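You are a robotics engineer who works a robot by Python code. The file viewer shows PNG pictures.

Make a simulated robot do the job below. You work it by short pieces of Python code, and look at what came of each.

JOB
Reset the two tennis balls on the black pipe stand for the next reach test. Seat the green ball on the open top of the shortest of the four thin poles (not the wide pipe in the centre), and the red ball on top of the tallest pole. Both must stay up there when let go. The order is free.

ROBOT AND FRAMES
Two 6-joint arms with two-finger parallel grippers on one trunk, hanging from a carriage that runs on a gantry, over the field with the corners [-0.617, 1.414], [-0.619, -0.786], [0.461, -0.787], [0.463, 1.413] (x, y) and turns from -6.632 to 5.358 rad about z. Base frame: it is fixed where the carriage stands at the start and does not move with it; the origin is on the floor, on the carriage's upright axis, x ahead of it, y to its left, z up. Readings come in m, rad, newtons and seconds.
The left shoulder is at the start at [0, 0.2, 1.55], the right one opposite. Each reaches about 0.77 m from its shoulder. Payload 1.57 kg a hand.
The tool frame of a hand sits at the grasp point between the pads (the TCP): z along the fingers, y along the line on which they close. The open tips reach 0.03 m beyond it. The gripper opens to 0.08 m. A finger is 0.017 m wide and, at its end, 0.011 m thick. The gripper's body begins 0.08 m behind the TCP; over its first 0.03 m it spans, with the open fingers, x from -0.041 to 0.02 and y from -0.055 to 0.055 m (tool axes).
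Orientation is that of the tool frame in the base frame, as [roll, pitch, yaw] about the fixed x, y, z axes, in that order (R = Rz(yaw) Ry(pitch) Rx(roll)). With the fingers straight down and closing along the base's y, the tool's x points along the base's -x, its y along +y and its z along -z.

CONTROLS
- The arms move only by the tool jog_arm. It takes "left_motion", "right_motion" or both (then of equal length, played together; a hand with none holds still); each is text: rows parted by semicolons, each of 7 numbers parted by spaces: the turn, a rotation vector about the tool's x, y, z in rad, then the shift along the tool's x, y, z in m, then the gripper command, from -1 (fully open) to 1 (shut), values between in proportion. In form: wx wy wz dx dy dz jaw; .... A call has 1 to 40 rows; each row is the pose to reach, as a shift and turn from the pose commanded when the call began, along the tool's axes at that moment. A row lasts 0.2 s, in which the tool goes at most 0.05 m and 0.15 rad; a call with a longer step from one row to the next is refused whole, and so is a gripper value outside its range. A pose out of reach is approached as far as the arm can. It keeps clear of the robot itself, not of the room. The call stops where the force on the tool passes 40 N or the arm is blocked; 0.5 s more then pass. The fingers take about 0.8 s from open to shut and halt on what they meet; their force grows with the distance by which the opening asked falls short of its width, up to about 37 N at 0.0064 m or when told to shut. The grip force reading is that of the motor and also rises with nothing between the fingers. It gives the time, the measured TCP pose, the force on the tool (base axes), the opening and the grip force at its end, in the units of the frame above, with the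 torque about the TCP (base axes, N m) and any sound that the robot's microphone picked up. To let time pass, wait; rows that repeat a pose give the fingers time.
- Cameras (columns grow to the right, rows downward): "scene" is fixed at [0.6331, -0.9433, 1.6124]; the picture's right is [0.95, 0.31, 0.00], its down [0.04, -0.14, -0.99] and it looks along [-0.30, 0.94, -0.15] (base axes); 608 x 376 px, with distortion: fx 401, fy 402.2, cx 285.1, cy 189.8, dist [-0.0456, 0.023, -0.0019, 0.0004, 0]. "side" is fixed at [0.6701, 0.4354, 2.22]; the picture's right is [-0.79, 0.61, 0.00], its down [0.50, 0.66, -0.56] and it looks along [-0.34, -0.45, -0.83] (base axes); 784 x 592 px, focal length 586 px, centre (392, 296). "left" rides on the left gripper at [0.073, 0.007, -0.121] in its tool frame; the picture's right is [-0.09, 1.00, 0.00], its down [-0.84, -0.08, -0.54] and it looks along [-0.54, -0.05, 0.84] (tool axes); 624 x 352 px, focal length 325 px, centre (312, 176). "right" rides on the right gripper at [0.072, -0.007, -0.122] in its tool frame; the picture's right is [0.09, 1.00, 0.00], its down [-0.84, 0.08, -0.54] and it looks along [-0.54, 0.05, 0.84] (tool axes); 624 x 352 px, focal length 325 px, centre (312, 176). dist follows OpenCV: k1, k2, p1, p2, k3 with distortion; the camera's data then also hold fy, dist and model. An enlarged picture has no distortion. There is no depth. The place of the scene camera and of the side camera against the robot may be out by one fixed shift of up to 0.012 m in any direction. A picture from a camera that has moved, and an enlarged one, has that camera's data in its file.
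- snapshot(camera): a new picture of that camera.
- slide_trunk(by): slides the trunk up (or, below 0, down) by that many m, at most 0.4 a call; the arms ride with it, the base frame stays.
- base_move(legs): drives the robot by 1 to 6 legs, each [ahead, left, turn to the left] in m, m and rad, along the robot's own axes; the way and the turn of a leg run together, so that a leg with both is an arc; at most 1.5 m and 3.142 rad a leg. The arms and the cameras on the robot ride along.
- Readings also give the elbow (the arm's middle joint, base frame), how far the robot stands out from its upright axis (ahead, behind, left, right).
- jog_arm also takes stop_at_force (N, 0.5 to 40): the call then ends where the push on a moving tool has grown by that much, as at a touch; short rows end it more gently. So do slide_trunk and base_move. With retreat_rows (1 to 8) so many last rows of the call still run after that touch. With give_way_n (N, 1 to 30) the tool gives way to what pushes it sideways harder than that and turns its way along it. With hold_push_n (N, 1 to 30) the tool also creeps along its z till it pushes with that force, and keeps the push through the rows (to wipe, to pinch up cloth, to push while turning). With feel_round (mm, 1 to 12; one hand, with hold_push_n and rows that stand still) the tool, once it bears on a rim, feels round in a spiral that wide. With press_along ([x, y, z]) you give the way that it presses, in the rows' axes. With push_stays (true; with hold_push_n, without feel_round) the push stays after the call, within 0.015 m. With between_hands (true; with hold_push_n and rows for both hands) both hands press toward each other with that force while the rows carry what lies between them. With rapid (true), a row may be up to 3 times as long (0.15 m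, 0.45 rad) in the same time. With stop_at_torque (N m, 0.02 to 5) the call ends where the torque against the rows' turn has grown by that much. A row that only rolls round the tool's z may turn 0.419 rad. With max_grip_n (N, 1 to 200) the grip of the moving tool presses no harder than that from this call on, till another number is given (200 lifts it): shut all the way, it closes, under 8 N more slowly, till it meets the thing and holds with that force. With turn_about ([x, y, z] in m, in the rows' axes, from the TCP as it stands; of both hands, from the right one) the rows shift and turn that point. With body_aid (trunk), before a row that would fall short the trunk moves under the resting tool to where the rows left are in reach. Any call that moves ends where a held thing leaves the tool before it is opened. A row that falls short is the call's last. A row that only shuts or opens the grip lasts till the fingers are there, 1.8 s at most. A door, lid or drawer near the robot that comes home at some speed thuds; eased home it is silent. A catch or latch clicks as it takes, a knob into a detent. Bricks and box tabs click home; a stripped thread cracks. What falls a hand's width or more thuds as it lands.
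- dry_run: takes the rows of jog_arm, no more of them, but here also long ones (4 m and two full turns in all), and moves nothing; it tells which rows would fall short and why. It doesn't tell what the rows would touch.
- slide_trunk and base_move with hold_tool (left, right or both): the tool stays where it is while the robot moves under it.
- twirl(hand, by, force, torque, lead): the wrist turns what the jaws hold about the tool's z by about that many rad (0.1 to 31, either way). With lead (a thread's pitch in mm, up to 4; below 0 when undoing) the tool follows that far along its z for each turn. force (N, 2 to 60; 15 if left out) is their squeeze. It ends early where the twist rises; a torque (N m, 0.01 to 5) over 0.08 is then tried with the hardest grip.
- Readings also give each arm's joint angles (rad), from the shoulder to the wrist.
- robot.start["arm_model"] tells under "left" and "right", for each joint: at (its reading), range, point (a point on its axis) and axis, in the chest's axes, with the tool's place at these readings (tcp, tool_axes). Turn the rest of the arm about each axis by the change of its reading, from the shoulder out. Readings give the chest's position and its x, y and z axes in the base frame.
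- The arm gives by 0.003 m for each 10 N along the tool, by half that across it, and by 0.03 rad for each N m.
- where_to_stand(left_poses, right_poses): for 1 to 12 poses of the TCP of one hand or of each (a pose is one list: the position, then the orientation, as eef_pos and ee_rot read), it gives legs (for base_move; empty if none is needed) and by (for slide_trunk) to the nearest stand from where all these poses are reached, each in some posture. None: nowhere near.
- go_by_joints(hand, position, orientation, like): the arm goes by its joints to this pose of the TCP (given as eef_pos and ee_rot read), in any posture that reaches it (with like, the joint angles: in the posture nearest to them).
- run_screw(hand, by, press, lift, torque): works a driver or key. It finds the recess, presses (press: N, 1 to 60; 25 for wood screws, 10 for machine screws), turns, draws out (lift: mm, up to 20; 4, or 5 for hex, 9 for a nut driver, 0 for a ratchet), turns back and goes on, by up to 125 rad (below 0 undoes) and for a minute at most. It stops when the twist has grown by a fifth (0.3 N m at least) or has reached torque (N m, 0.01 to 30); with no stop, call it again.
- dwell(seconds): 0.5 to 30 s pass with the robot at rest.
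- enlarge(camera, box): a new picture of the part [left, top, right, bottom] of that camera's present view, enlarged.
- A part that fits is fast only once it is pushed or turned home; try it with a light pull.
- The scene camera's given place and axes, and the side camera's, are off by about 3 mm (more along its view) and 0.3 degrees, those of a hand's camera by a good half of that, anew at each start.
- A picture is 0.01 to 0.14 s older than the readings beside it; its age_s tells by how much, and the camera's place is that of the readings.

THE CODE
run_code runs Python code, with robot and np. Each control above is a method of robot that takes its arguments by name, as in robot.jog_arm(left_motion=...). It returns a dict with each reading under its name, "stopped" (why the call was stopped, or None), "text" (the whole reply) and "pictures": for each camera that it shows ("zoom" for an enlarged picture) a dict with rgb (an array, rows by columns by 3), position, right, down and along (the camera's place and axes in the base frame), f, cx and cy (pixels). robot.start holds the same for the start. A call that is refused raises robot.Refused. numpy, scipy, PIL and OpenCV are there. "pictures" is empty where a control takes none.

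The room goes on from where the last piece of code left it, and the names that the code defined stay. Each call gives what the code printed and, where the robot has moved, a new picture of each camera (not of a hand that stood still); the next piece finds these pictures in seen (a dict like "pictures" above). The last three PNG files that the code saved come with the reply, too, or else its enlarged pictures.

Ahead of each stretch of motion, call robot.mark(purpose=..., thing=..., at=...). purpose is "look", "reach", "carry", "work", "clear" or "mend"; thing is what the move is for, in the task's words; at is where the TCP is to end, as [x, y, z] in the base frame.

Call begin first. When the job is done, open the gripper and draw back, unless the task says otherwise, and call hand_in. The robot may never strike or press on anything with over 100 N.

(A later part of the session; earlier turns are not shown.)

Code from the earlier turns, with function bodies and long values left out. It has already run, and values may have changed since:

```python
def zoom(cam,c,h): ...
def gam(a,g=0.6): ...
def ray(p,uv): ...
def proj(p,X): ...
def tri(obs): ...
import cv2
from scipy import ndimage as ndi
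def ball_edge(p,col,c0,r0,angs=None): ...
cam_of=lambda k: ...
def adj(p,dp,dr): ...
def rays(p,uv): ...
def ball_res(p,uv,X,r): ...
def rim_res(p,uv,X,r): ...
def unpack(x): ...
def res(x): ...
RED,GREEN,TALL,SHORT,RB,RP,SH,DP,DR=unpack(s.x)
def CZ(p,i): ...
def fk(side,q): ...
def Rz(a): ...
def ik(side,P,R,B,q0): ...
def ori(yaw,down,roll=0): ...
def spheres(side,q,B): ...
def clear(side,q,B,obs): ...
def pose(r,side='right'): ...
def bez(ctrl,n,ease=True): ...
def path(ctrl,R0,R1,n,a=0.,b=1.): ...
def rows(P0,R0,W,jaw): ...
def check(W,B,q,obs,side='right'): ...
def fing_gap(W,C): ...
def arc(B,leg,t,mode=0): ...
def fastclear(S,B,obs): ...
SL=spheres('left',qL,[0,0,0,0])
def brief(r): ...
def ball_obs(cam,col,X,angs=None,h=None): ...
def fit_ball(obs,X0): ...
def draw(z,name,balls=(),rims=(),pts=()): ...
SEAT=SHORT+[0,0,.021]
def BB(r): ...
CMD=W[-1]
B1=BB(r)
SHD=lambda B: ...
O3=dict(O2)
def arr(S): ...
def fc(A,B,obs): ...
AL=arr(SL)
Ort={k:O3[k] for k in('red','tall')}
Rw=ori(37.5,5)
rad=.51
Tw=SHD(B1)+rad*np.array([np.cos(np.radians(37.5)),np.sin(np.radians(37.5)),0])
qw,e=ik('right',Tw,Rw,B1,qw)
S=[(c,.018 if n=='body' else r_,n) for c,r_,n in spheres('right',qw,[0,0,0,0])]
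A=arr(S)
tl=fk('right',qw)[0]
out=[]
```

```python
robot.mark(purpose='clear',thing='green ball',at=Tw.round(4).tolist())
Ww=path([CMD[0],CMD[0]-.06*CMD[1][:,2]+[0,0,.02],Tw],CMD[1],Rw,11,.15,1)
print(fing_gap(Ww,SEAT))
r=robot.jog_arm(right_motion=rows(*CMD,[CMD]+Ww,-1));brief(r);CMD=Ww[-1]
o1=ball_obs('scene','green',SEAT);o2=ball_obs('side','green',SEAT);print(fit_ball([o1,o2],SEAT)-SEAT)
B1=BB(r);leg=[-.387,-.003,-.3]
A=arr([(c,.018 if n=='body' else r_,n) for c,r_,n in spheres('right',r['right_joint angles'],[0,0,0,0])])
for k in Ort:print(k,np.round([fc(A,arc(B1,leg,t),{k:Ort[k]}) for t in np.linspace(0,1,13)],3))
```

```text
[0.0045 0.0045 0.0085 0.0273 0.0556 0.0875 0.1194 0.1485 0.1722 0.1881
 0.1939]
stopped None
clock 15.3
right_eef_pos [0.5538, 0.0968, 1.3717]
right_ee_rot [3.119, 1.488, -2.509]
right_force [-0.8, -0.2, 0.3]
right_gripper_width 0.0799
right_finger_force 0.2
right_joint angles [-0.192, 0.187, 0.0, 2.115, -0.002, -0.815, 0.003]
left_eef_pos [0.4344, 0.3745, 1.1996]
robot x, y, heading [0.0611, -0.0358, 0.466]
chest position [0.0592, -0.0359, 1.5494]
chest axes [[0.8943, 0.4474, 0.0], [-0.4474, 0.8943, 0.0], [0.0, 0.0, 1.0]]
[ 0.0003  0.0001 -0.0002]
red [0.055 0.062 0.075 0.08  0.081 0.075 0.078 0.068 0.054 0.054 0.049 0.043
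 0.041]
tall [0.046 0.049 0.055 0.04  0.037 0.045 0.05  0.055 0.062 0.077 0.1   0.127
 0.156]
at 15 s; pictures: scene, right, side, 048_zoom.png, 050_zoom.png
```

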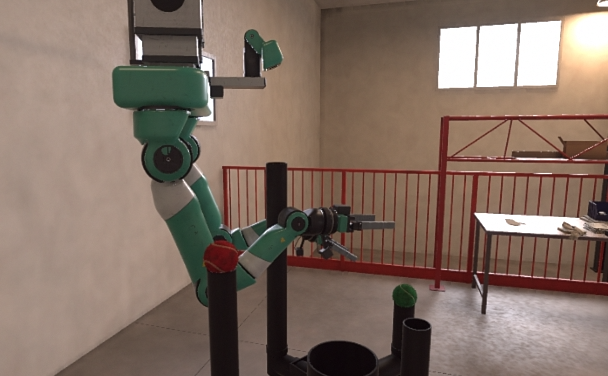

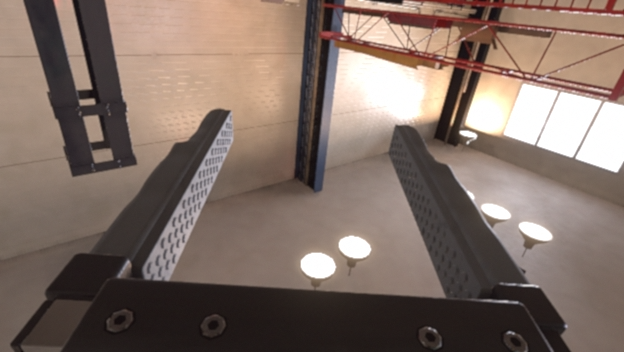

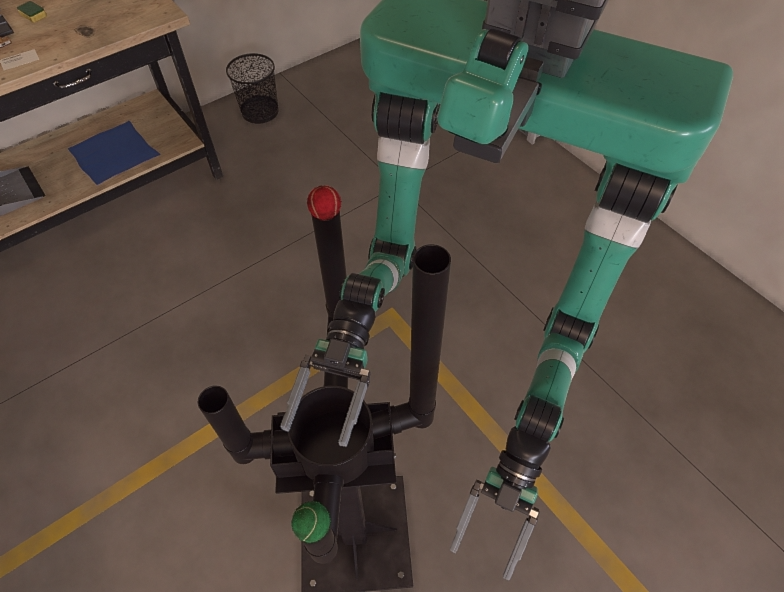

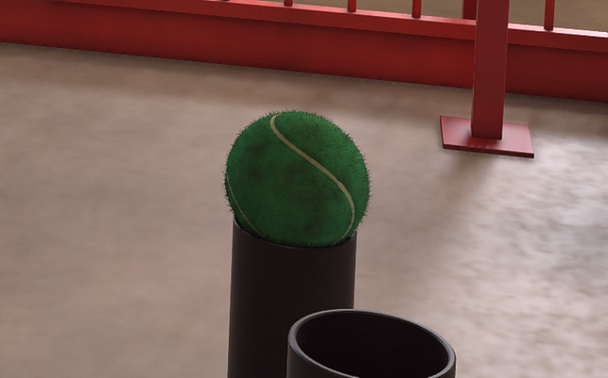

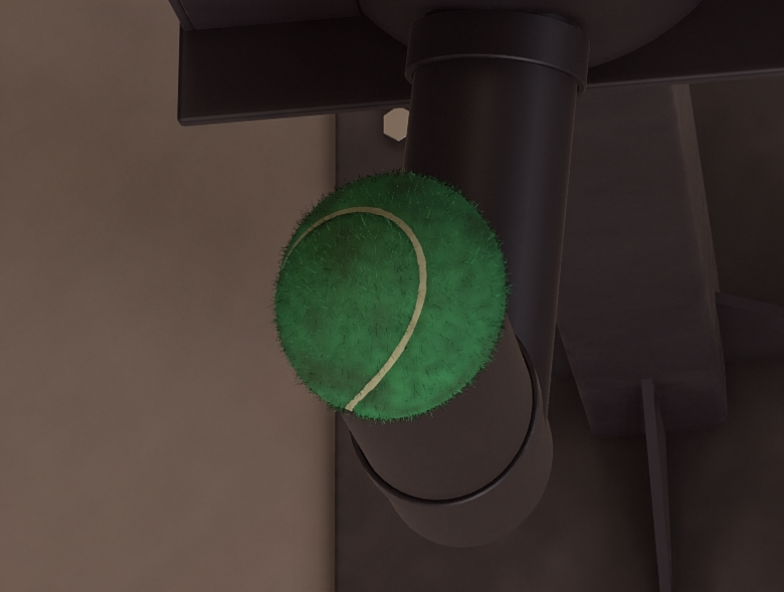

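```python
robot.mark(purpose='reach',thing='red ball',at=RED.round(4).tolist())
r=robot.base_move(legs=[leg]);print(r['text'])
B2=BB(r);P,R=pose(r);sh=SHD(B2)
o1=ball_obs('scene','red',RED,np.arange(150,390,5));o2=ball_obs('side','red',RED);print(fit_ball([o1,o2],RED)-RED)
yr=np.degrees(np.arctan2(*(RED-sh)[[1,0]]));yt=np.degrees(np.arctan2(*(TALL-sh)[[1,0]]));print(yr,yt,np.linalg.norm((RED-sh)[:2]),np.linalg.norm((TALL-sh)[:2]))
Rr=ori(yr,5)
W=path([P,RED-.115*Rr[:,2]+.03*Rr[:,1],RED-.095*Rr[:,2],RED-.06*Rr[:,2]],R,Rr,8,0,.9)
q=check(W,B2,r['right_joint angles'],Ort);print(fing_gap(W,RED))
```

```text
clock: 17.8
left_eef_pos: [0.1777, 0.1255, 1.1997]
left_ee_rot: [3.14, 1.005, -2.98]
left_force: [0.5, -0.1, 0.7]
left_moment: [0.01, 0.03, 0.01]
left_gripper_width: 0.08
left_finger_force: 0.0
left_joint angles: [0.0, 0.225, 0.0, 1.738, 0.0, -0.96, 0.0]
left_elbow: [-0.235, 0.06, 1.2645]
right_eef_pos: [0.2098, -0.1755, 1.3723]
right_ee_rot: [3.118, 1.487, -2.812]
right_force: [0.5, -0.3, 0.0]
right_moment: [0.0, 0.01, 0.01]
right_gripper_width: 0.0799
right_finger_force: 0.0
right_joint angles: [-0.192, 0.187, 0.0, 2.115, -0.003, -0.815, 0.005]
right_elbow: [-0.1861, -0.3207, 1.2583]
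trunk travel left (down, up): [-0.549, 0.087]
robot x, y, heading: [-0.3038, -0.1579, 0.161]
stands out: [0.55, 0.094, 0.263, 0.274]
chest position: [-0.3028, -0.1553, 1.5497]
chest axes: [[0.9867, 0.1625, 0.0001], [-0.1625, 0.9867, 0.0], [-0.0001, 0.0, 1.0]]
[-0.0001 -0.0001 -0.    ]
7.727803344770808 35.09308242641957 0.5701474767771237 0.6943108258235163
[ 0.2077 -0.181   1.3724] [-0.18  0.18  2.13 -0.   -0.82  0.  ] 0.0 {'red': (0.036, 'finger'), 'tall': (0.158, 'finger')}
[ 0.2027 -0.1958  1.3727] [-0.16  0.15  2.17 -0.01 -0.84  0.01] 0.0 {'red': (0.029, 'finger'), 'tall': (0.173, 'finger')}
[ 0.1972 -0.2171  1.373 ] [-0.12  0.12  2.22 -0.01 -0.85  0.01] 0.0 {'red': (0.024, 'finger'), 'tall': (0.195, 'finger')}
[ 0.1942 -0.2422  1.3731] [-0.07  0.1   2.25 -0.   -0.86  0.  ] 0.0 {'red': (0.026, 'finger'), 'tall': (0.219, 'finger')}
[ 0.1988 -0.2668  1.3726] [-0.01  0.09  2.25  0.02 -0.86 -0.01] 0.0 {'red': (0.031, 'finger'), 'tall': (0.24, 'finger')}
[ 0.2143 -0.2817  1.3712] [ 0.02  0.13  2.2   0.01 -0.84 -0.01] 0.0 {'red': (0.029, 'finger'), 'tall': (0.251, 'finger')}
[ 0.2295 -0.2841  1.3699] [ 0.03  0.17  2.14 -0.   -0.82  0.  ] 0.0 {'red': (0.022, 'finger'), 'tall': (0.25, 'finger')}
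[ 0.2354 -0.2836  1.3694] [ 0.03  0.18  2.11  0.   -0.81 -0.  ] 0.0 {'red': (0.019, 'finger'), 'tall': (0.249, 'finger')}
[0.0373 0.0298 0.0248 0.0276 0.0314 0.0281 0.0205 0.017 ]
at 18 s; pictures: scene, right, left, side, 054_zoom.png, 056_zoom.png
```

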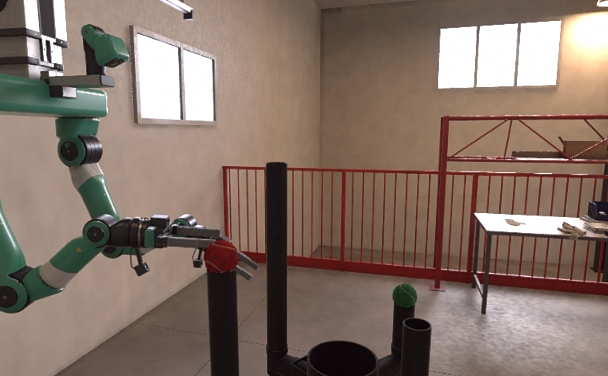

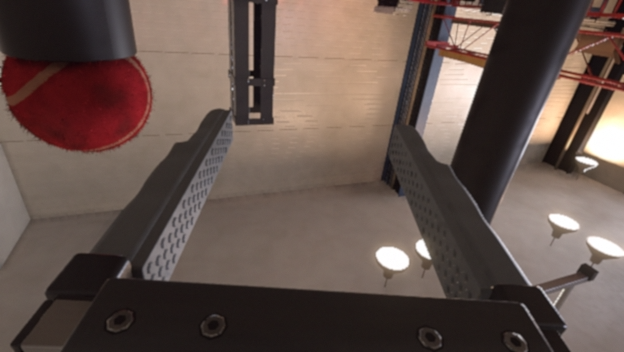

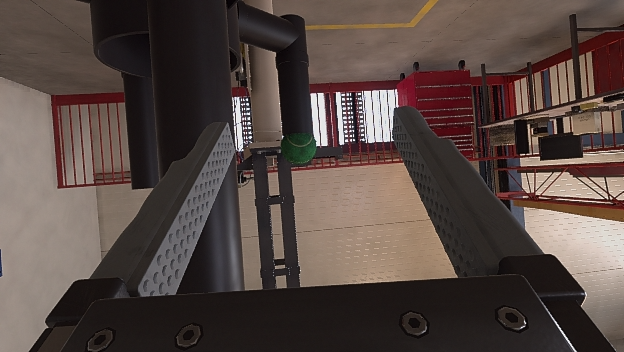

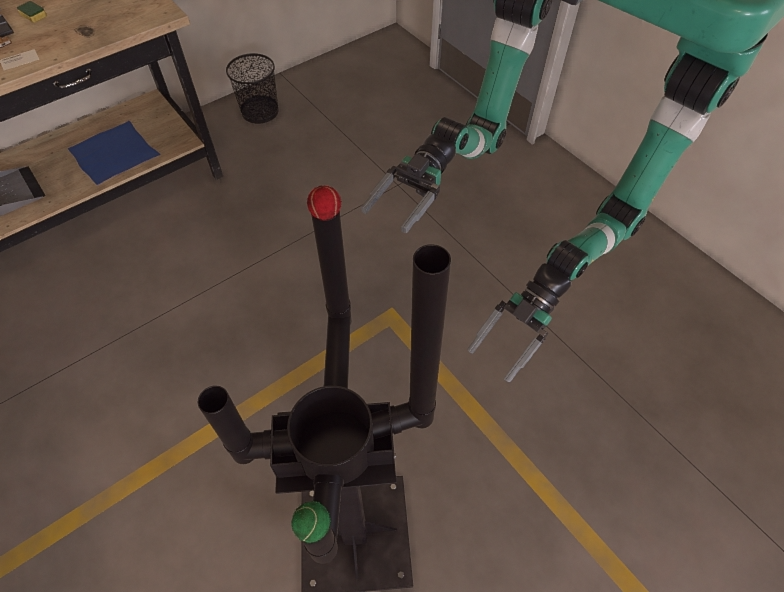

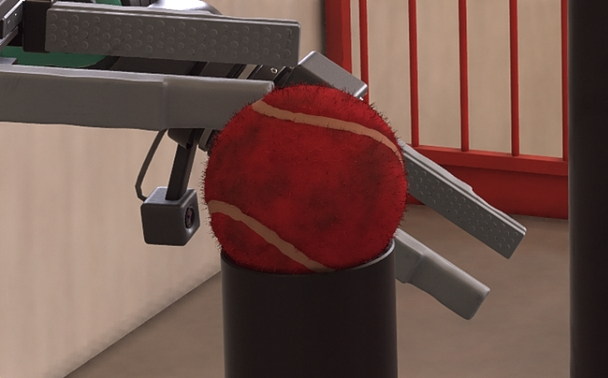

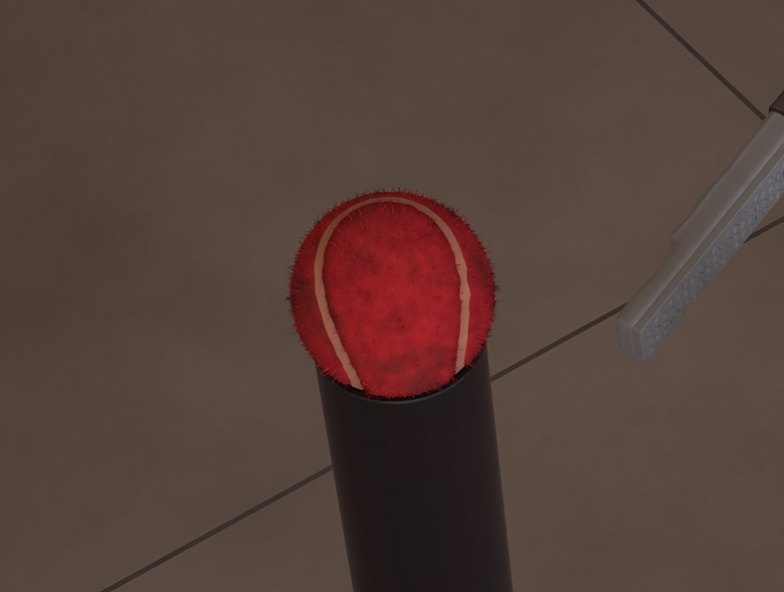

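```python
oh=ball_obs('right','red',RED,np.arange(-10,200,5),h=90)
z=oh[0]
a=cv2.GaussianBlur(z['rgb'].astype(float),(0,0),1.5);m=((a[...,0]-a[...,1])/(a.sum(-1)+15)>.33)
lab,n=ndi.label(m);c=proj(z,RED).astype(int);m=lab==lab[c[1],c[0]]
cn=max(cv2.findContours(m.astype(np.uint8),cv2.RETR_EXTERNAL,cv2.CHAIN_APPROX_NONE)[0],key=len)[:,0,:]+.5
cn=cn[cn[:,1]>c[1]-20][::4]
Xh=fit_ball([(z,cn)],RED);print(Xh,Rr.T@(Xh-RED));Xh2=fit_ball([oh],RED);print(Xh2,Rr.T@(Xh2-RED))
draw(z,'a',[RED],[],cn)
Wr=path([P,RED-.115*Rr[:,2]+.04*Rr[:,1],RED-.125*Rr[:,2]-.005*Rr[:,1],RED-.07*Rr[:,2],RED],R,Rr,11,0,.62)
q=check(Wr,B2,r['right_joint angles'],Ort);print(fing_gap(Wr,RED))
SEAT2=TALL+[0,0,.021];Rt=ori(yt,3)
Wc=path([RED,RED+[0,0,.12],SEAT2+[.0,-.2,.04],SEAT2+[0,-.01,.07],SEAT2+[0,0,.012]],Rr,Rt,18)
q=check(Wc,B2,q,{'tall':Ort['tall']})
print([round(float(np.hypot(max(0,np.linalg.norm((p-TALL)[:2])-.0285),max(0,p[2]-TALL[2]))-.033),3) for p,_ in Wc])
```

```text
[ 0.3102 -0.2782  1.3666] [-0.0038 -0.0047  0.0149]
[ 0.3022 -0.2746  1.3651] [-0.0017 -0.      0.0076]
[ 0.2079 -0.1799  1.3724] [-0.18  0.18  2.13 -0.   -0.82  0.  ] 0.0 {'red': (0.036, 'finger'), 'tall': (0.157, 'finger')}
[ 0.2027 -0.1919  1.3727] [-0.17  0.16  2.16 -0.01 -0.83  0.01] 0.0 {'red': (0.031, 'finger'), 'tall': (0.17, 'finger')}
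[ 0.1958 -0.2103  1.3731] [-0.14  0.12  2.21 -0.02 -0.85  0.01] 0.0 {'red': (0.027, 'finger'), 'tall': (0.189, 'finger')}
[ 0.1894 -0.2336  1.3735] [-0.09  0.09  2.26 -0.01 -0.87  0.01] 0.0 {'red': (0.03, 'finger'), 'tall': (0.213, 'finger')}
[ 0.1887 -0.2604  1.3734] [-0.03  0.07  2.29  0.01 -0.87 -0.01] 0.0 {'red': (0.037, 'finger'), 'tall': (0.237, 'finger')}
[ 0.2069 -0.2797  1.3718] [ 0.01  0.11  2.23  0.01 -0.85 -0.  ] 0.0 {'red': (0.033, 'finger'), 'tall': (0.25, 'finger')}
[ 0.2335 -0.2826  1.3695] [ 0.02  0.18  2.12 -0.01 -0.82  0.  ] 0.0 {'red': (0.019, 'finger'), 'tall': (0.248, 'finger')}
[ 0.2576 -0.2806  1.3674] [ 0.03  0.24  2.01  0.   -0.77 -0.  ] 0.0 {'red': (0.009, 'finger'), 'tall': (0.243, 'finger')}
[ 0.2769 -0.278   1.3657] [ 0.03  0.3   1.92  0.   -0.74 -0.  ] 0.0 {'red': (0.007, 'finger'), 'tall': (0.24, 'finger')}
[ 0.2899 -0.2762  1.3646] [ 0.03  0.33  1.86  0.   -0.71 -0.  ] 0.0 {'red': (0.007, 'finger'), 'tall': (0.238, 'finger')}
[ 0.2946 -0.2756  1.3641] [ 0.03  0.35  1.84  0.   -0.7  -0.  ] 0.0 {'red': (0.007, 'finger'), 'tall': (0.238, 'finger')}
[0.0382 0.0323 0.0282 0.0311 0.0383 0.0323 0.017  0.0077 0.0069 0.007
 0.007 ]
[ 0.2946 -0.2755  1.3681] [ 0.03  0.35  1.84  0.01 -0.71 -0.01] 0.0 {'tall': (0.237, 'finger')}
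[ 0.2946 -0.2748  1.3793] [ 0.04  0.37  1.87  0.04 -0.75 -0.03] 0.0 {'tall': (0.236, 'finger')}
[ 0.2947 -0.2721  1.3966] [ 0.04  0.4   1.9   0.07 -0.82 -0.05] 0.0 {'tall': (0.233, 'finger')}
[ 0.2948 -0.2657  1.4187] [ 0.04  0.45  1.93  0.09 -0.89 -0.06] 0.0 {'tall': (0.226, 'finger')}
[ 0.2951 -0.2541  1.4436] [ 0.03  0.5   1.95  0.11 -0.97 -0.07] 0.0 {'tall': (0.214, 'finger')}
[ 0.2954 -0.2366  1.4694] [-0.    0.57  1.96  0.11 -1.04 -0.06] 0.0 {'tall': (0.196, 'finger')}
[ 0.2957 -0.2136  1.4942] [-0.04  0.64  1.95  0.1  -1.1  -0.05] 0.0 {'tall': (0.173, 'finger')}
[ 0.2961 -0.186   1.5169] [-0.09  0.72  1.92  0.09 -1.14 -0.04] 0.0 {'tall': (0.145, 'finger')}
[ 0.2965 -0.1551  1.5366] [-0.15  0.79  1.88  0.07 -1.16 -0.03] 0.0 {'tall': (0.115, 'finger')}
[ 0.2968 -0.1223  1.5528] [-0.21  0.85  1.81  0.05 -1.16 -0.02] 0.0 {'tall': (0.086, 'finger')}
[ 0.2971 -0.0889  1.5654] [-0.26  0.91  1.74  0.03 -1.14 -0.01] 0.0 {'tall': (0.063, 'finger')}
[ 0.2974 -0.0562  1.574 ] [-0.31  0.96  1.65  0.01 -1.1  -0.01] 0.0 {'tall': (0.05, 'finger')}
[ 0.2975 -0.0253  1.5786] [-0.36  1.    1.56  0.   -1.04  0.  ] 0.0 {'tall': (0.05, 'finger')}
[0.2976 0.0022 1.5788] [-0.4   1.03  1.47 -0.01 -0.99  0.01] 0.0 {'tall': (0.051, 'finger')}
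[0.2977 0.0247 1.5745] [-0.43  1.05  1.39 -0.02 -0.92  0.01] 0.0 {'tall': (0.046, 'finger')}
[0.2977 0.0398 1.5658] [-0.44  1.06  1.33 -0.02 -0.87  0.01] 0.0 {'tall': (0.04, 'finger')}
[0.2977 0.0459 1.5565] [-0.45  1.04  1.31 -0.01 -0.83  0.  ] 0.0 {'tall': (0.034, 'finger')}
[0.2977 0.0469 1.5527] [-0.45  1.04  1.3   0.   -0.82 -0.  ] 0.0 {'tall': (0.031, 'finger')}
[0.261, 0.26, 0.258, 0.251, 0.239, 0.222, 0.199, 0.171, 0.141, 0.112, 0.084, 0.059, 0.04, 0.028, 0.022, 0.013, 0.004, -0.0]
at 18 s; pictures: a.png
```

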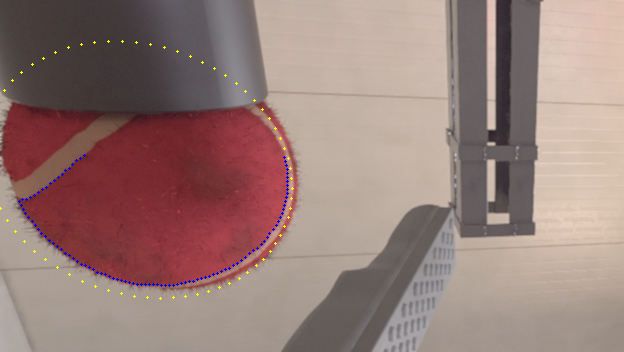

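```python
r=robot.jog_arm(right_motion=rows(P,R,W,-1));brief(r);CMD=W[-1]
P,R=pose(r)
oh=ball_obs('right','red',RED,np.arange(-20,205,5),h=80)
Xh=fit_ball([oh],RED);print(Xh,R.T@(Xh-P),R.T@(RED-P));draw(oh[0],'a',[Xh],[],oh[1])
```

```text
stopped None
clock 19.8
right_eef_pos [0.2322, -0.2826, 1.3681]
right_ee_rot [3.112, 1.488, -3.039]
right_force [0.2, 0.1, 0.3]
right_gripper_width 0.0799
right_finger_force 0.1
right_joint angles [0.026, 0.176, 0.0, 2.119, -0.002, -0.808, 0.003]
left_eef_pos [0.1775, 0.1258, 1.2006]
robot x, y, heading [-0.3042, -0.158, 0.161]
chest position [-0.3033, -0.1554, 1.5497]
chest axes [[0.9867, 0.1623, 0.0], [-0.1623, 0.9867, 0.0], [0.0, 0.0, 1.0]]
[ 0.3022 -0.2747  1.3665] [-0.0042 -0.0014  0.0704] [-0.0013 -0.0013  0.0629]
at 20 s; pictures: scene, right, side, a.png
```

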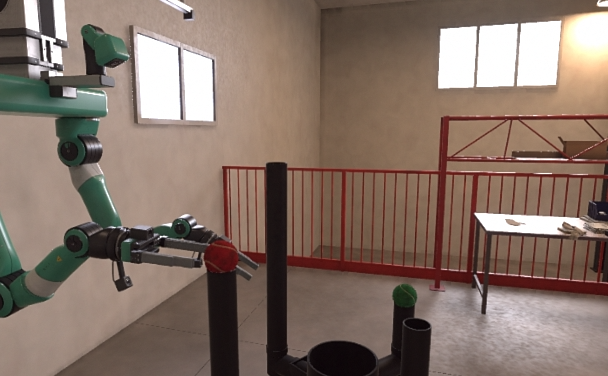

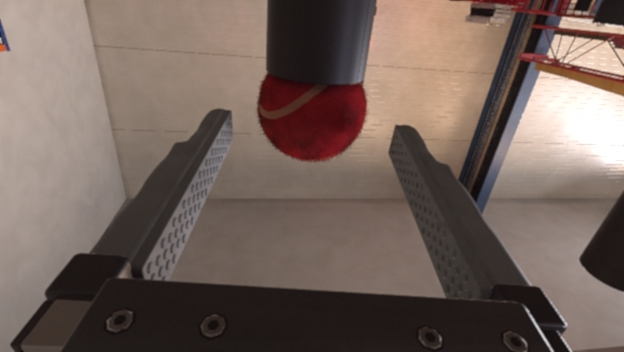

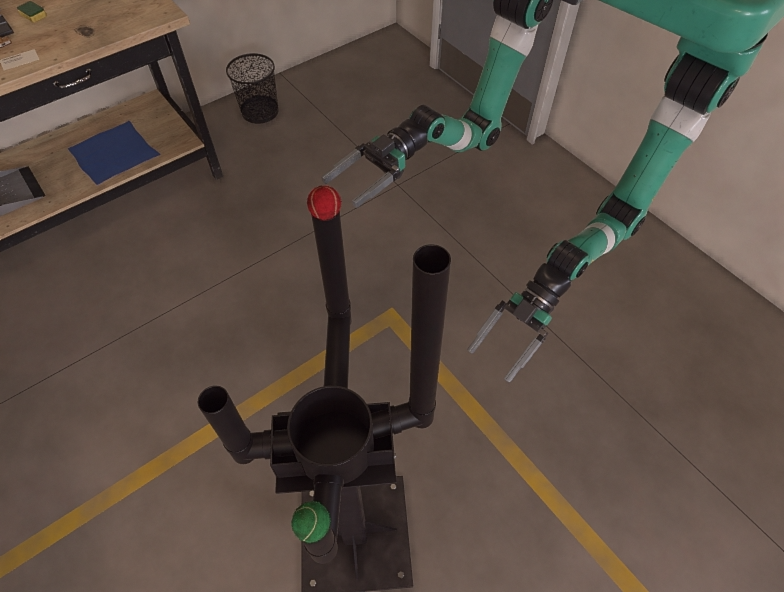

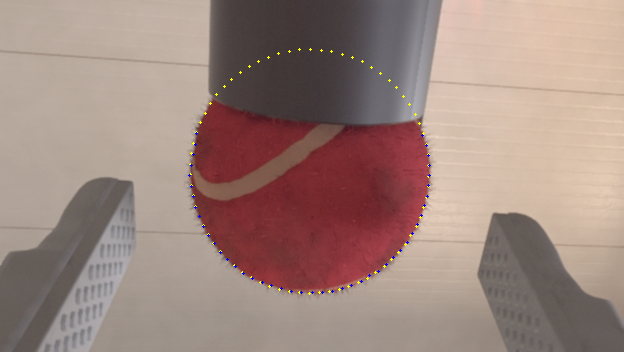

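```python
T=RED+[.004,.0002,.001]
W=path([CMD[0],T],Rr,Rr,5);W=W+[W[-1]]
r=robot.jog_arm(right_motion=rows(*CMD,W,[-1]*5+[1]),max_grip_n=14);brief(r);CMD=W[-1]
P,R=pose(r);offR=R.T@(RED-P);print(offR)
oh=ball_obs('right','red',P+R@[-.001,0,.005],np.arange(25,160,3),h=100)
Xh=fit_ball([oh],RED);print(R.T@(Xh-P))
Rt=ori(yt,-7);Tt=SEAT2-Rt@offR
Wc=path([CMD[0],CMD[0]+[0,0,.12],Tt+[.0,-.2,.04],Tt+[0,-.005,.085],Tt+[0,0,.014]],Rr,Rt,18,.05,.45)
q=check(Wc,BB(r),r['right_joint angles'],{'tall':Ort['tall']})
print([round(float(np.hypot(max(0,np.linalg.norm((p-TALL)[:2])-.0285),max(0,p[2]-TALL[2]))-.033),3) for p,_ in Wc])
print(robot.dry_run(right_motion=rows(*CMD,Wc,1))['text'])
draw(zoom('scene',(215,258),40),'a')
```

```text
stopped None
clock 23.2
right_eef_pos [0.2984, -0.2748, 1.3648]
right_ee_rot [3.112, 1.489, -3.036]
right_force [0.7, 0.0, 0.2]
right_gripper_width 0.0648
right_finger_force 11.2
right_joint angles [0.028, 0.356, 0.0, 1.817, 0.0, -0.684, 0.002]
left_eef_pos [0.1776, 0.1258, 1.2006]
robot x, y, heading [-0.3042, -0.158, 0.161]
chest position [-0.3033, -0.1554, 1.5497]
chest axes [[0.9867, 0.1623, 0.0], [-0.1623, 0.9867, 0.0], [0.0, 0.0, 1.0]]
[ 0.001  -0.0003 -0.0038]
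[-0.0003 -0.0009  0.002 ]
[ 0.2986 -0.2753  1.3692] [ 0.03  0.37  1.83  0.   -0.71 -0.  ] 0.0 {'tall': (0.238, 'finger')}
[ 0.2986 -0.2746  1.3806] [ 0.03  0.39  1.85 -0.   -0.75  0.  ] 0.0 {'tall': (0.237, 'finger')}
[ 0.2987 -0.2717  1.3982] [ 0.04  0.41  1.88  0.05 -0.79 -0.04] 0.0 {'tall': (0.233, 'finger')}
[ 0.2987 -0.265   1.4207] [ 0.06  0.45  1.9   0.16 -0.83 -0.11] 0.0 {'tall': (0.225, 'finger')}
[ 0.2989 -0.2528  1.446 ] [ 0.07  0.49  1.91  0.28 -0.86 -0.17] 0.0 {'tall': (0.212, 'finger')}
[ 0.2991 -0.2348  1.4722] [ 0.07  0.55  1.9   0.38 -0.89 -0.23] 0.0 {'tall': (0.193, 'finger')}
[ 0.2993 -0.2112  1.4975] [ 0.06  0.61  1.86  0.49 -0.89 -0.29] 0.0 {'tall': (0.169, 'finger')}
[ 0.2996 -0.1832  1.5208] [ 0.04  0.67  1.81  0.59 -0.88 -0.35] 0.0 {'tall': (0.142, 'finger')}
[ 0.2998 -0.152   1.5413] [-0.02  0.73  1.77  0.57 -0.88 -0.33] 0.0 {'tall': (0.113, 'finger')}
[ 0.3    -0.1188  1.5585] [-0.1   0.79  1.73  0.46 -0.87 -0.26] 0.0 {'tall': (0.087, 'finger')}
[ 0.3002 -0.085   1.5721] [-0.18  0.84  1.68  0.36 -0.85 -0.21] 0.0 {'tall': (0.068, 'finger')}
[ 0.3003 -0.0518  1.5817] [-0.25  0.89  1.6   0.27 -0.82 -0.16] 0.0 {'tall': (0.06, 'finger')}
[ 0.3004 -0.0204  1.5869] [-0.32  0.94  1.52  0.19 -0.77 -0.12] 0.0 {'tall': (0.061, 'finger')}
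[0.3005 0.0077 1.5871] [-0.37  0.98  1.43  0.11 -0.71 -0.08] 0.0 {'tall': (0.059, 'finger')}
[0.3006 0.0304 1.5815] [-0.42  1.    1.34  0.05 -0.65 -0.04] 0.0 {'tall': (0.054, 'finger')}
[0.3006 0.0443 1.5706] [-0.44  1.    1.29  0.02 -0.59 -0.01] 0.0 {'tall': (0.045, 'finger')}
[0.3006 0.0487 1.5601] [-0.45  0.99  1.26  0.   -0.56 -0.  ] 0.0 {'tall': (0.036, 'finger')}
[0.3006 0.0492 1.5561] [-0.45  0.98  1.26 -0.   -0.55  0.  ] 0.0 {'tall': (0.033, 'finger')}
[0.261, 0.26, 0.257, 0.25, 0.238, 0.22, 0.197, 0.169, 0.139, 0.11, 0.083, 0.061, 0.045, 0.035, 0.029, 0.018, 0.007, 0.003]
every row is in reach
at 23 s; pictures: scene, right, side, a.png
```

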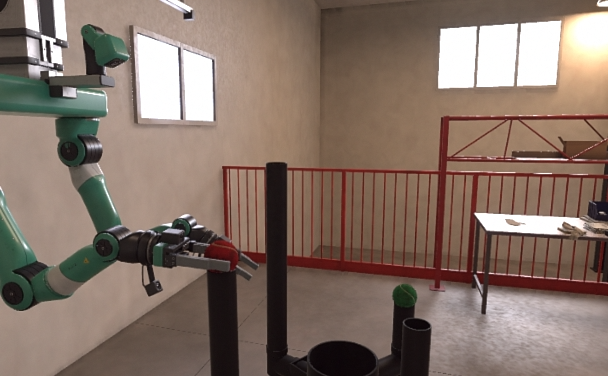

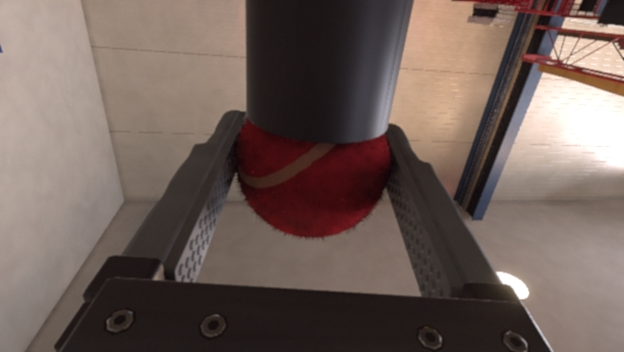

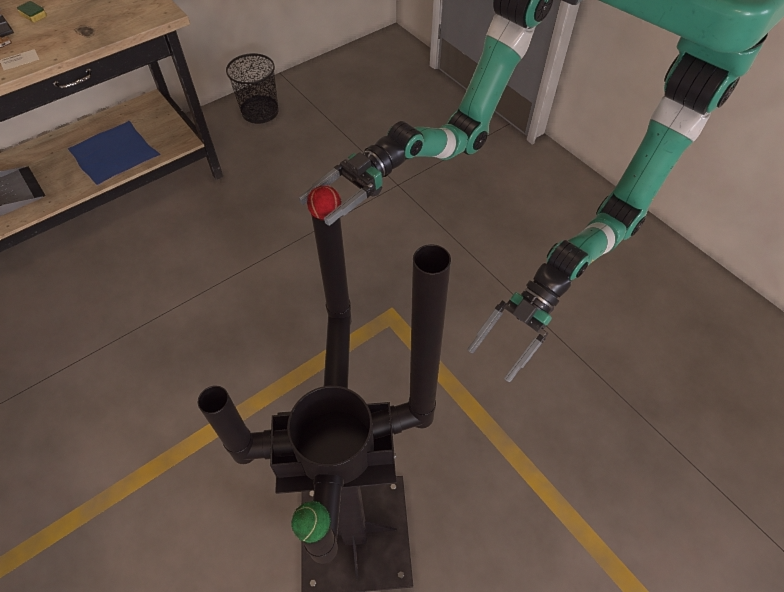

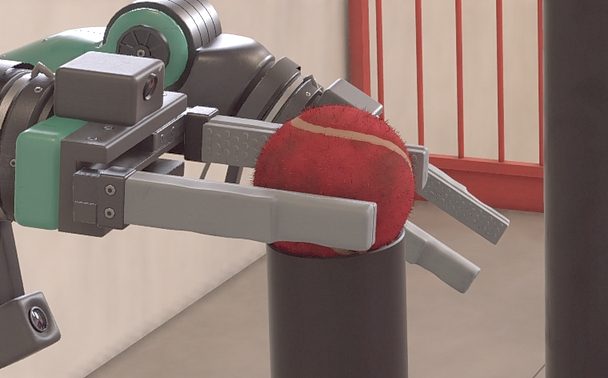

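```python
Tt=SEAT2+(CMD[0]-RED)
robot.mark(purpose='carry',thing='red ball',at=Tt.round(4).tolist())
PP,u=bez([CMD[0],CMD[0]+[0,0,.12],Tt+[.0,-.2,.04],Tt+[0,-.005,.085],Tt+[0,0,.012]],17)
sh=SHD(BB(r))
Wc=[(p,ori(np.degrees(np.arctan2(*(p-sh)[[1,0]])),5-12*np.sin(np.pi/2*min(1,x/.55)))) for p,x in zip(PP,u)]
q=r['right_joint angles'];m=[]
for p,R_ in Wc: q,e=ik('right',p,R_,BB(r),q);m.append(q[5])
print(np.round(m,2));d=robot.dry_run(right_motion=rows(*CMD,Wc,1))['text'];print(d)
if min(m)>-.962 and 'every row' in d:
    r=robot.jog_arm(right_motion=rows(*CMD,Wc,1));brief(r);CMD=Wc[-1]
    P,R=pose(r);Xb=P-[.004,0,0]
    o1=ball_obs('scene','red',Xb);o2=ball_obs('side','red',Xb)
    Xf=fit_ball([o1,o2],Xb);print(Xf,Xf-P,SEAT2-Xf)
    for n,o in zip('bc',(o1,o2)):draw(o[0],n,[Xf],[TALL])
```

```text
[-0.7  -0.72 -0.74 -0.77 -0.79 -0.81 -0.83 -0.84 -0.85 -0.85 -0.82 -0.78
 -0.72 -0.66 -0.59 -0.56 -0.54]
every row is in reach
stopped None
clock 27.0
right_eef_pos [0.3014, 0.0471, 1.5531]
right_ee_rot [0.007, 1.445, 0.611]
right_force [1.0, -0.5, -0.9]
right_gripper_width 0.0648
right_finger_force 11.4
right_joint angles [-0.45, 0.967, 0.0, 1.276, -0.016, -0.548, 0.012]
left_eef_pos [0.1775, 0.1258, 1.2006]
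robot x, y, heading [-0.3042, -0.158, 0.161]
chest position [-0.3033, -0.1554, 1.5497]
chest axes [[0.9867, 0.1623, -0.0001], [-0.1623, 0.9867, 0.0], [0.0001, 0.0, 1.0]]
[0.2956 0.0458 1.5529] [-0.0058 -0.0013 -0.0002] [ 0.0021  0.0011 -0.0122]
at 27 s; pictures: scene, right, side, b.png, c.png
```

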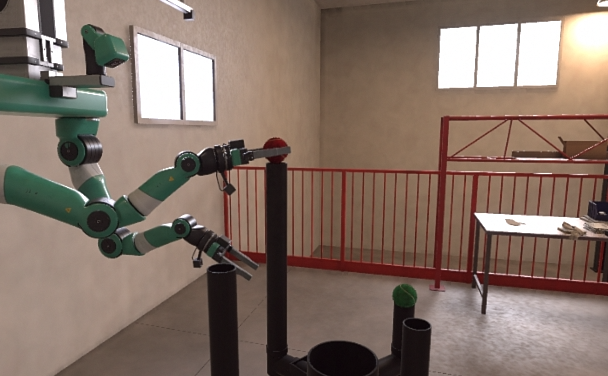

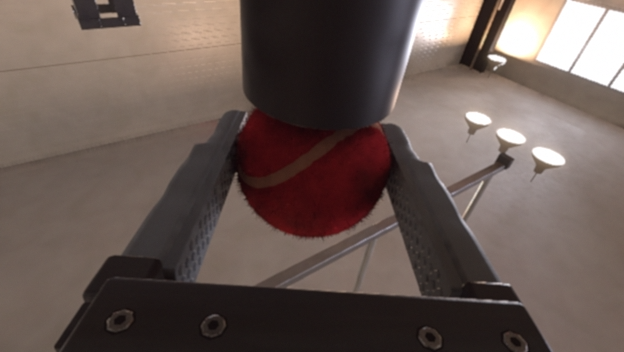

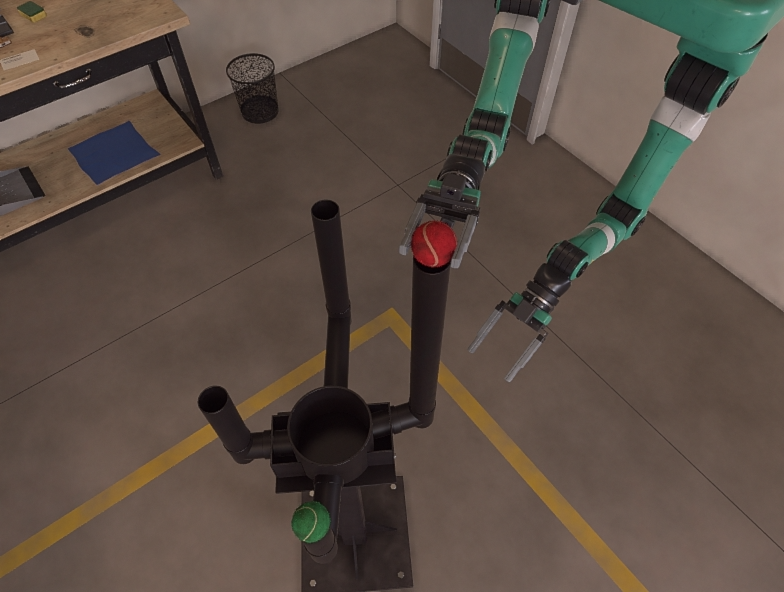

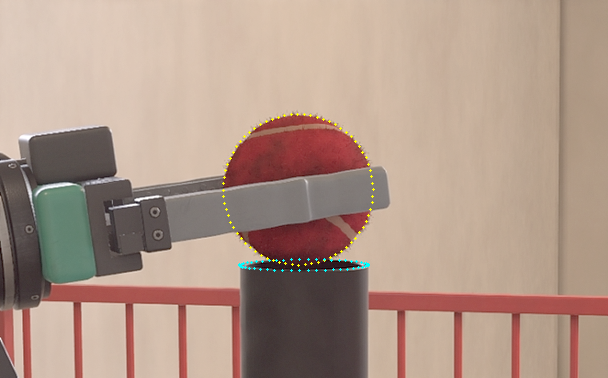

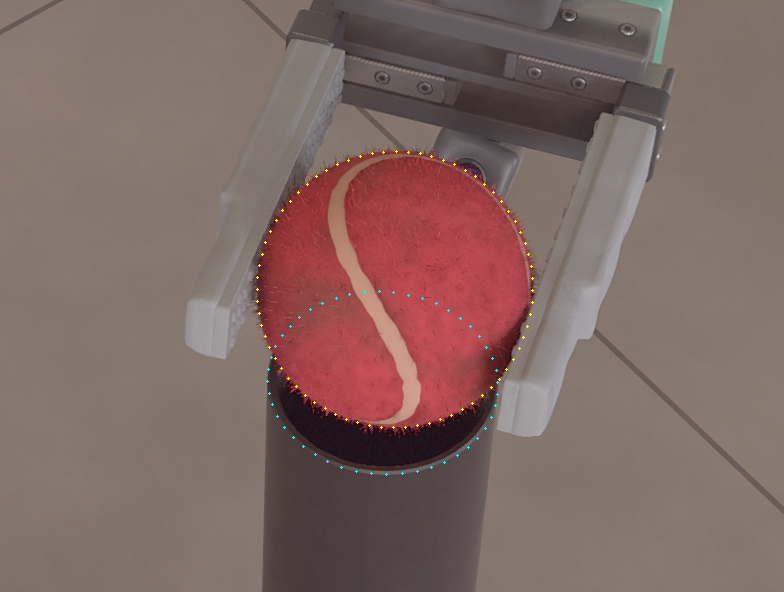

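```python
W=[(CMD[0]+np.array([.0016*k,.0009*k,-d]),CMD[1]) for k,d in((.5,.0045),(1,.009),(1,.0122))]
r=robot.jog_arm(right_motion=rows(*CMD,W,1),stop_at_force=4);brief(r);CMD=W[-1]
P,R=pose(r);Xb=P-[.005,0,0]
o1=ball_obs('scene','red',Xb);o2=ball_obs('side','red',Xb)
Xf=fit_ball([o1,o2],Xb);print(Xf,SEAT2-Xf)
draw(o1[0],'b');draw(o2[0],'c')
```

```text
stopped None
clock 28.1
right_eef_pos [0.3023, 0.0475, 1.5428]
right_ee_rot [0.009, 1.442, 0.614]
right_force [0.2, -0.2, 0.9]
right_gripper_width 0.0648
right_finger_force 11.5
right_joint angles [-0.45, 0.953, 0.0, 1.25, -0.017, -0.506, 0.016]
left_eef_pos [0.1777, 0.1258, 1.2007]
robot x, y, heading [-0.3041, -0.158, 0.161]
chest position [-0.3032, -0.1554, 1.5497]
chest axes [[0.9867, 0.1623, 0.0001], [-0.1623, 0.9867, 0.0], [-0.0001, 0.0, 1.0]]
[0.2979 0.0469 1.541 ] [-0.0002 -0.     -0.0003]
at 28 s; pictures: scene, right, side, b.png, c.png
```

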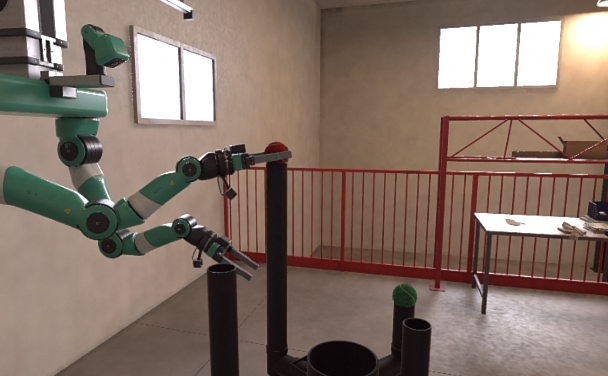

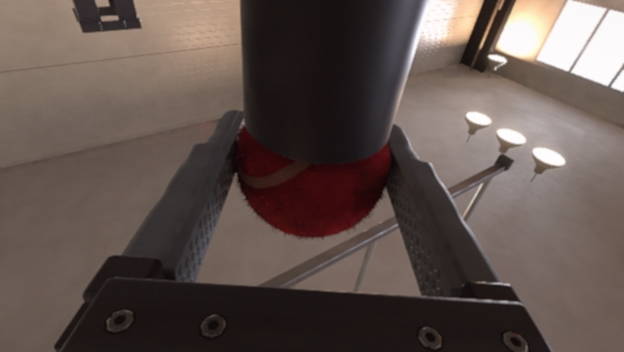

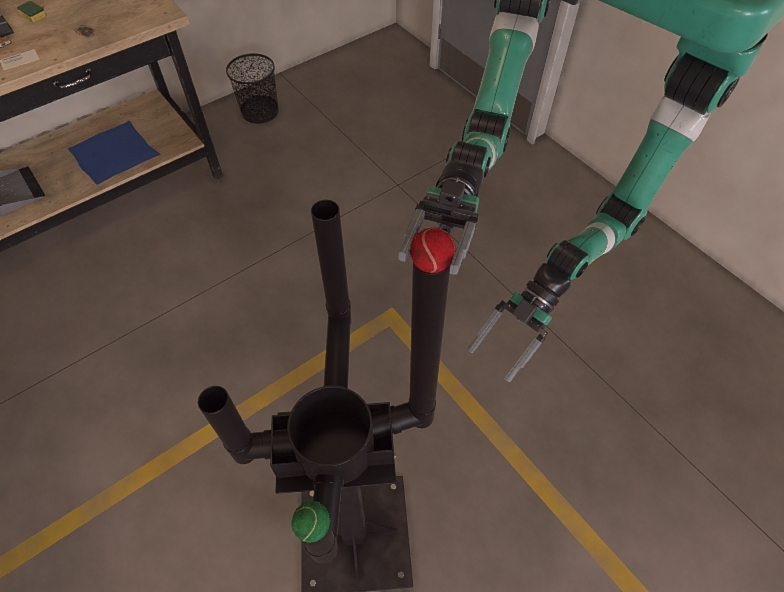

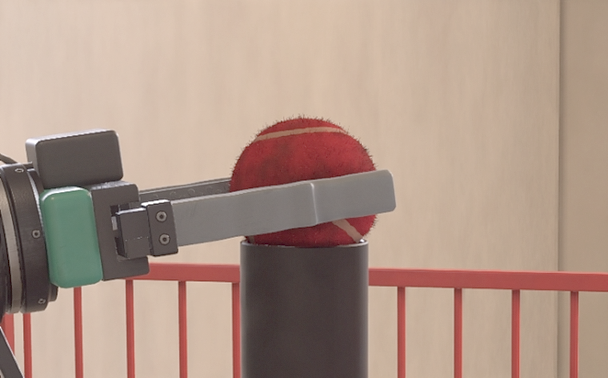

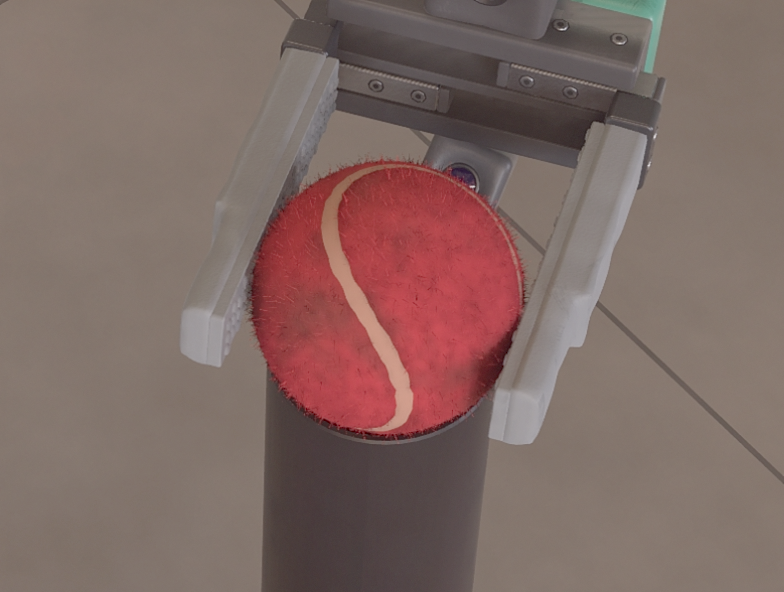

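```python
Te=CMD[0]-.16*CMD[1][:,2]+[0,0,-.035]
We=path([CMD[0],CMD[0]-.09*CMD[1][:,2],Te],CMD[1],CMD[1],8)
q=r['right_joint angles'];m=[]
for p,R_ in We: q,e=ik('right',p,R_,BB(r),q);m.append(q[5])
d=robot.dry_run(right_motion=rows(*CMD,[CMD]+We,-1))['text'];print(np.round(m,2),d)
if min(m)>-.962 and 'every row' in d:
    robot.mark(purpose='clear',thing='red ball',at=Te.round(4).tolist())
    r=robot.jog_arm(right_motion=rows(*CMD,[CMD]+We,-1));print(r['text']);CMD=We[-1]
    for n,col,X in(('b','red',SEAT2),('c','green',SEAT)):
        o1=ball_obs('scene',col,X,np.arange(150,390,5));o2=ball_obs('side',col,X);print(col,fit_ball([o1,o2],X)-X);draw(o1[0],n)
```

```text
[-0.54 -0.6  -0.68 -0.75 -0.8  -0.83 -0.83 -0.83] every row is in reach
clock: 30.5
left_eef_pos: [0.1775, 0.1258, 1.2006]
left_ee_rot: [3.14, 1.005, -2.98]
left_force: [-1.1, -0.4, 0.9]
left_moment: [0.02, 0.03, 0.0]
left_gripper_width: 0.08
left_finger_force: 0.1
left_joint angles: [0.0, 0.225, 0.0, 1.738, 0.0, -0.96, 0.0]
left_elbow: [-0.2351, 0.0569, 1.2633]
right_eef_pos: [0.1706, -0.042, 1.4866]
right_ee_rot: [0.011, 1.445, 0.617]
right_force: [0.4, 0.3, -1.0]
right_moment: [0.01, 0.02, -0.03]
right_gripper_width: 0.08
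right_finger_force: 0.1
right_joint angles: [-0.459, 0.415, 0.0, 2.107, -0.024, -0.826, 0.016]
right_elbow: [-0.1471, -0.2627, 1.285]
right joints allow a turn about the tool's z of: [2.967, -2.967]
trunk travel left (down, up): [-0.549, 0.087]
robot x, y, heading: [-0.3042, -0.158, 0.161]
stands out: [0.55, 0.094, 0.263, 0.284]
chest position: [-0.3033, -0.1554, 1.5497]
chest axes: [[0.9867, 0.1623, -0.0001], [-0.1623, 0.9867, 0.0], [0.0001, 0.0, 1.0]]
red [ 0.0002 -0.0004 -0.0004]
green [ 0.0002  0.0001 -0.0004]
at 31 s; pictures: scene, right, side, b.png, c.png
```

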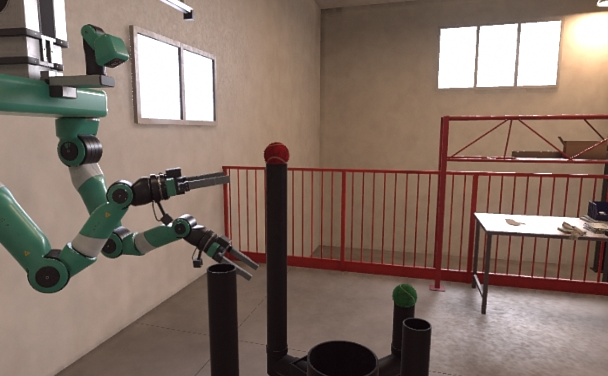

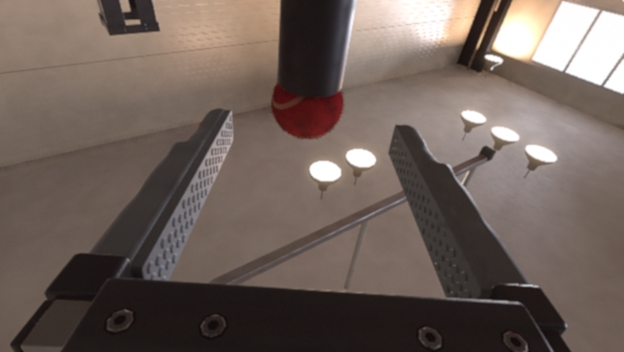

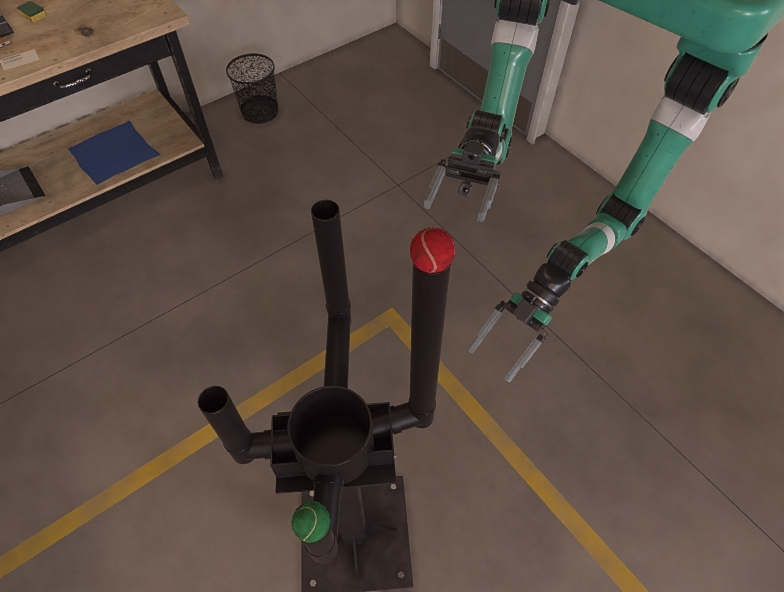

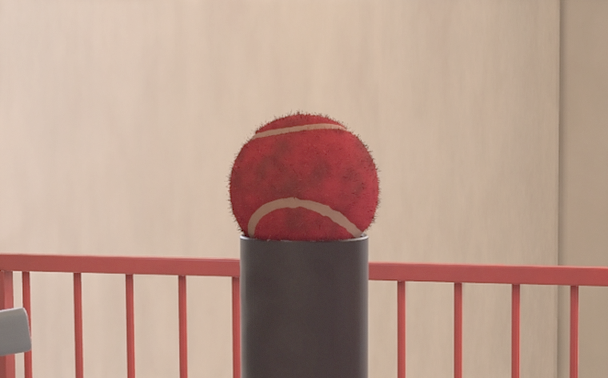

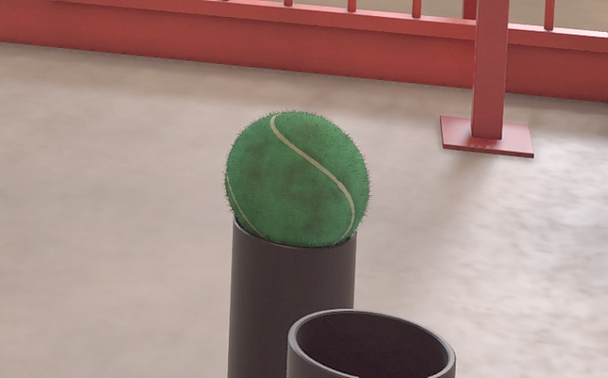

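Request:
hand_in()

```text
Handed in.
```

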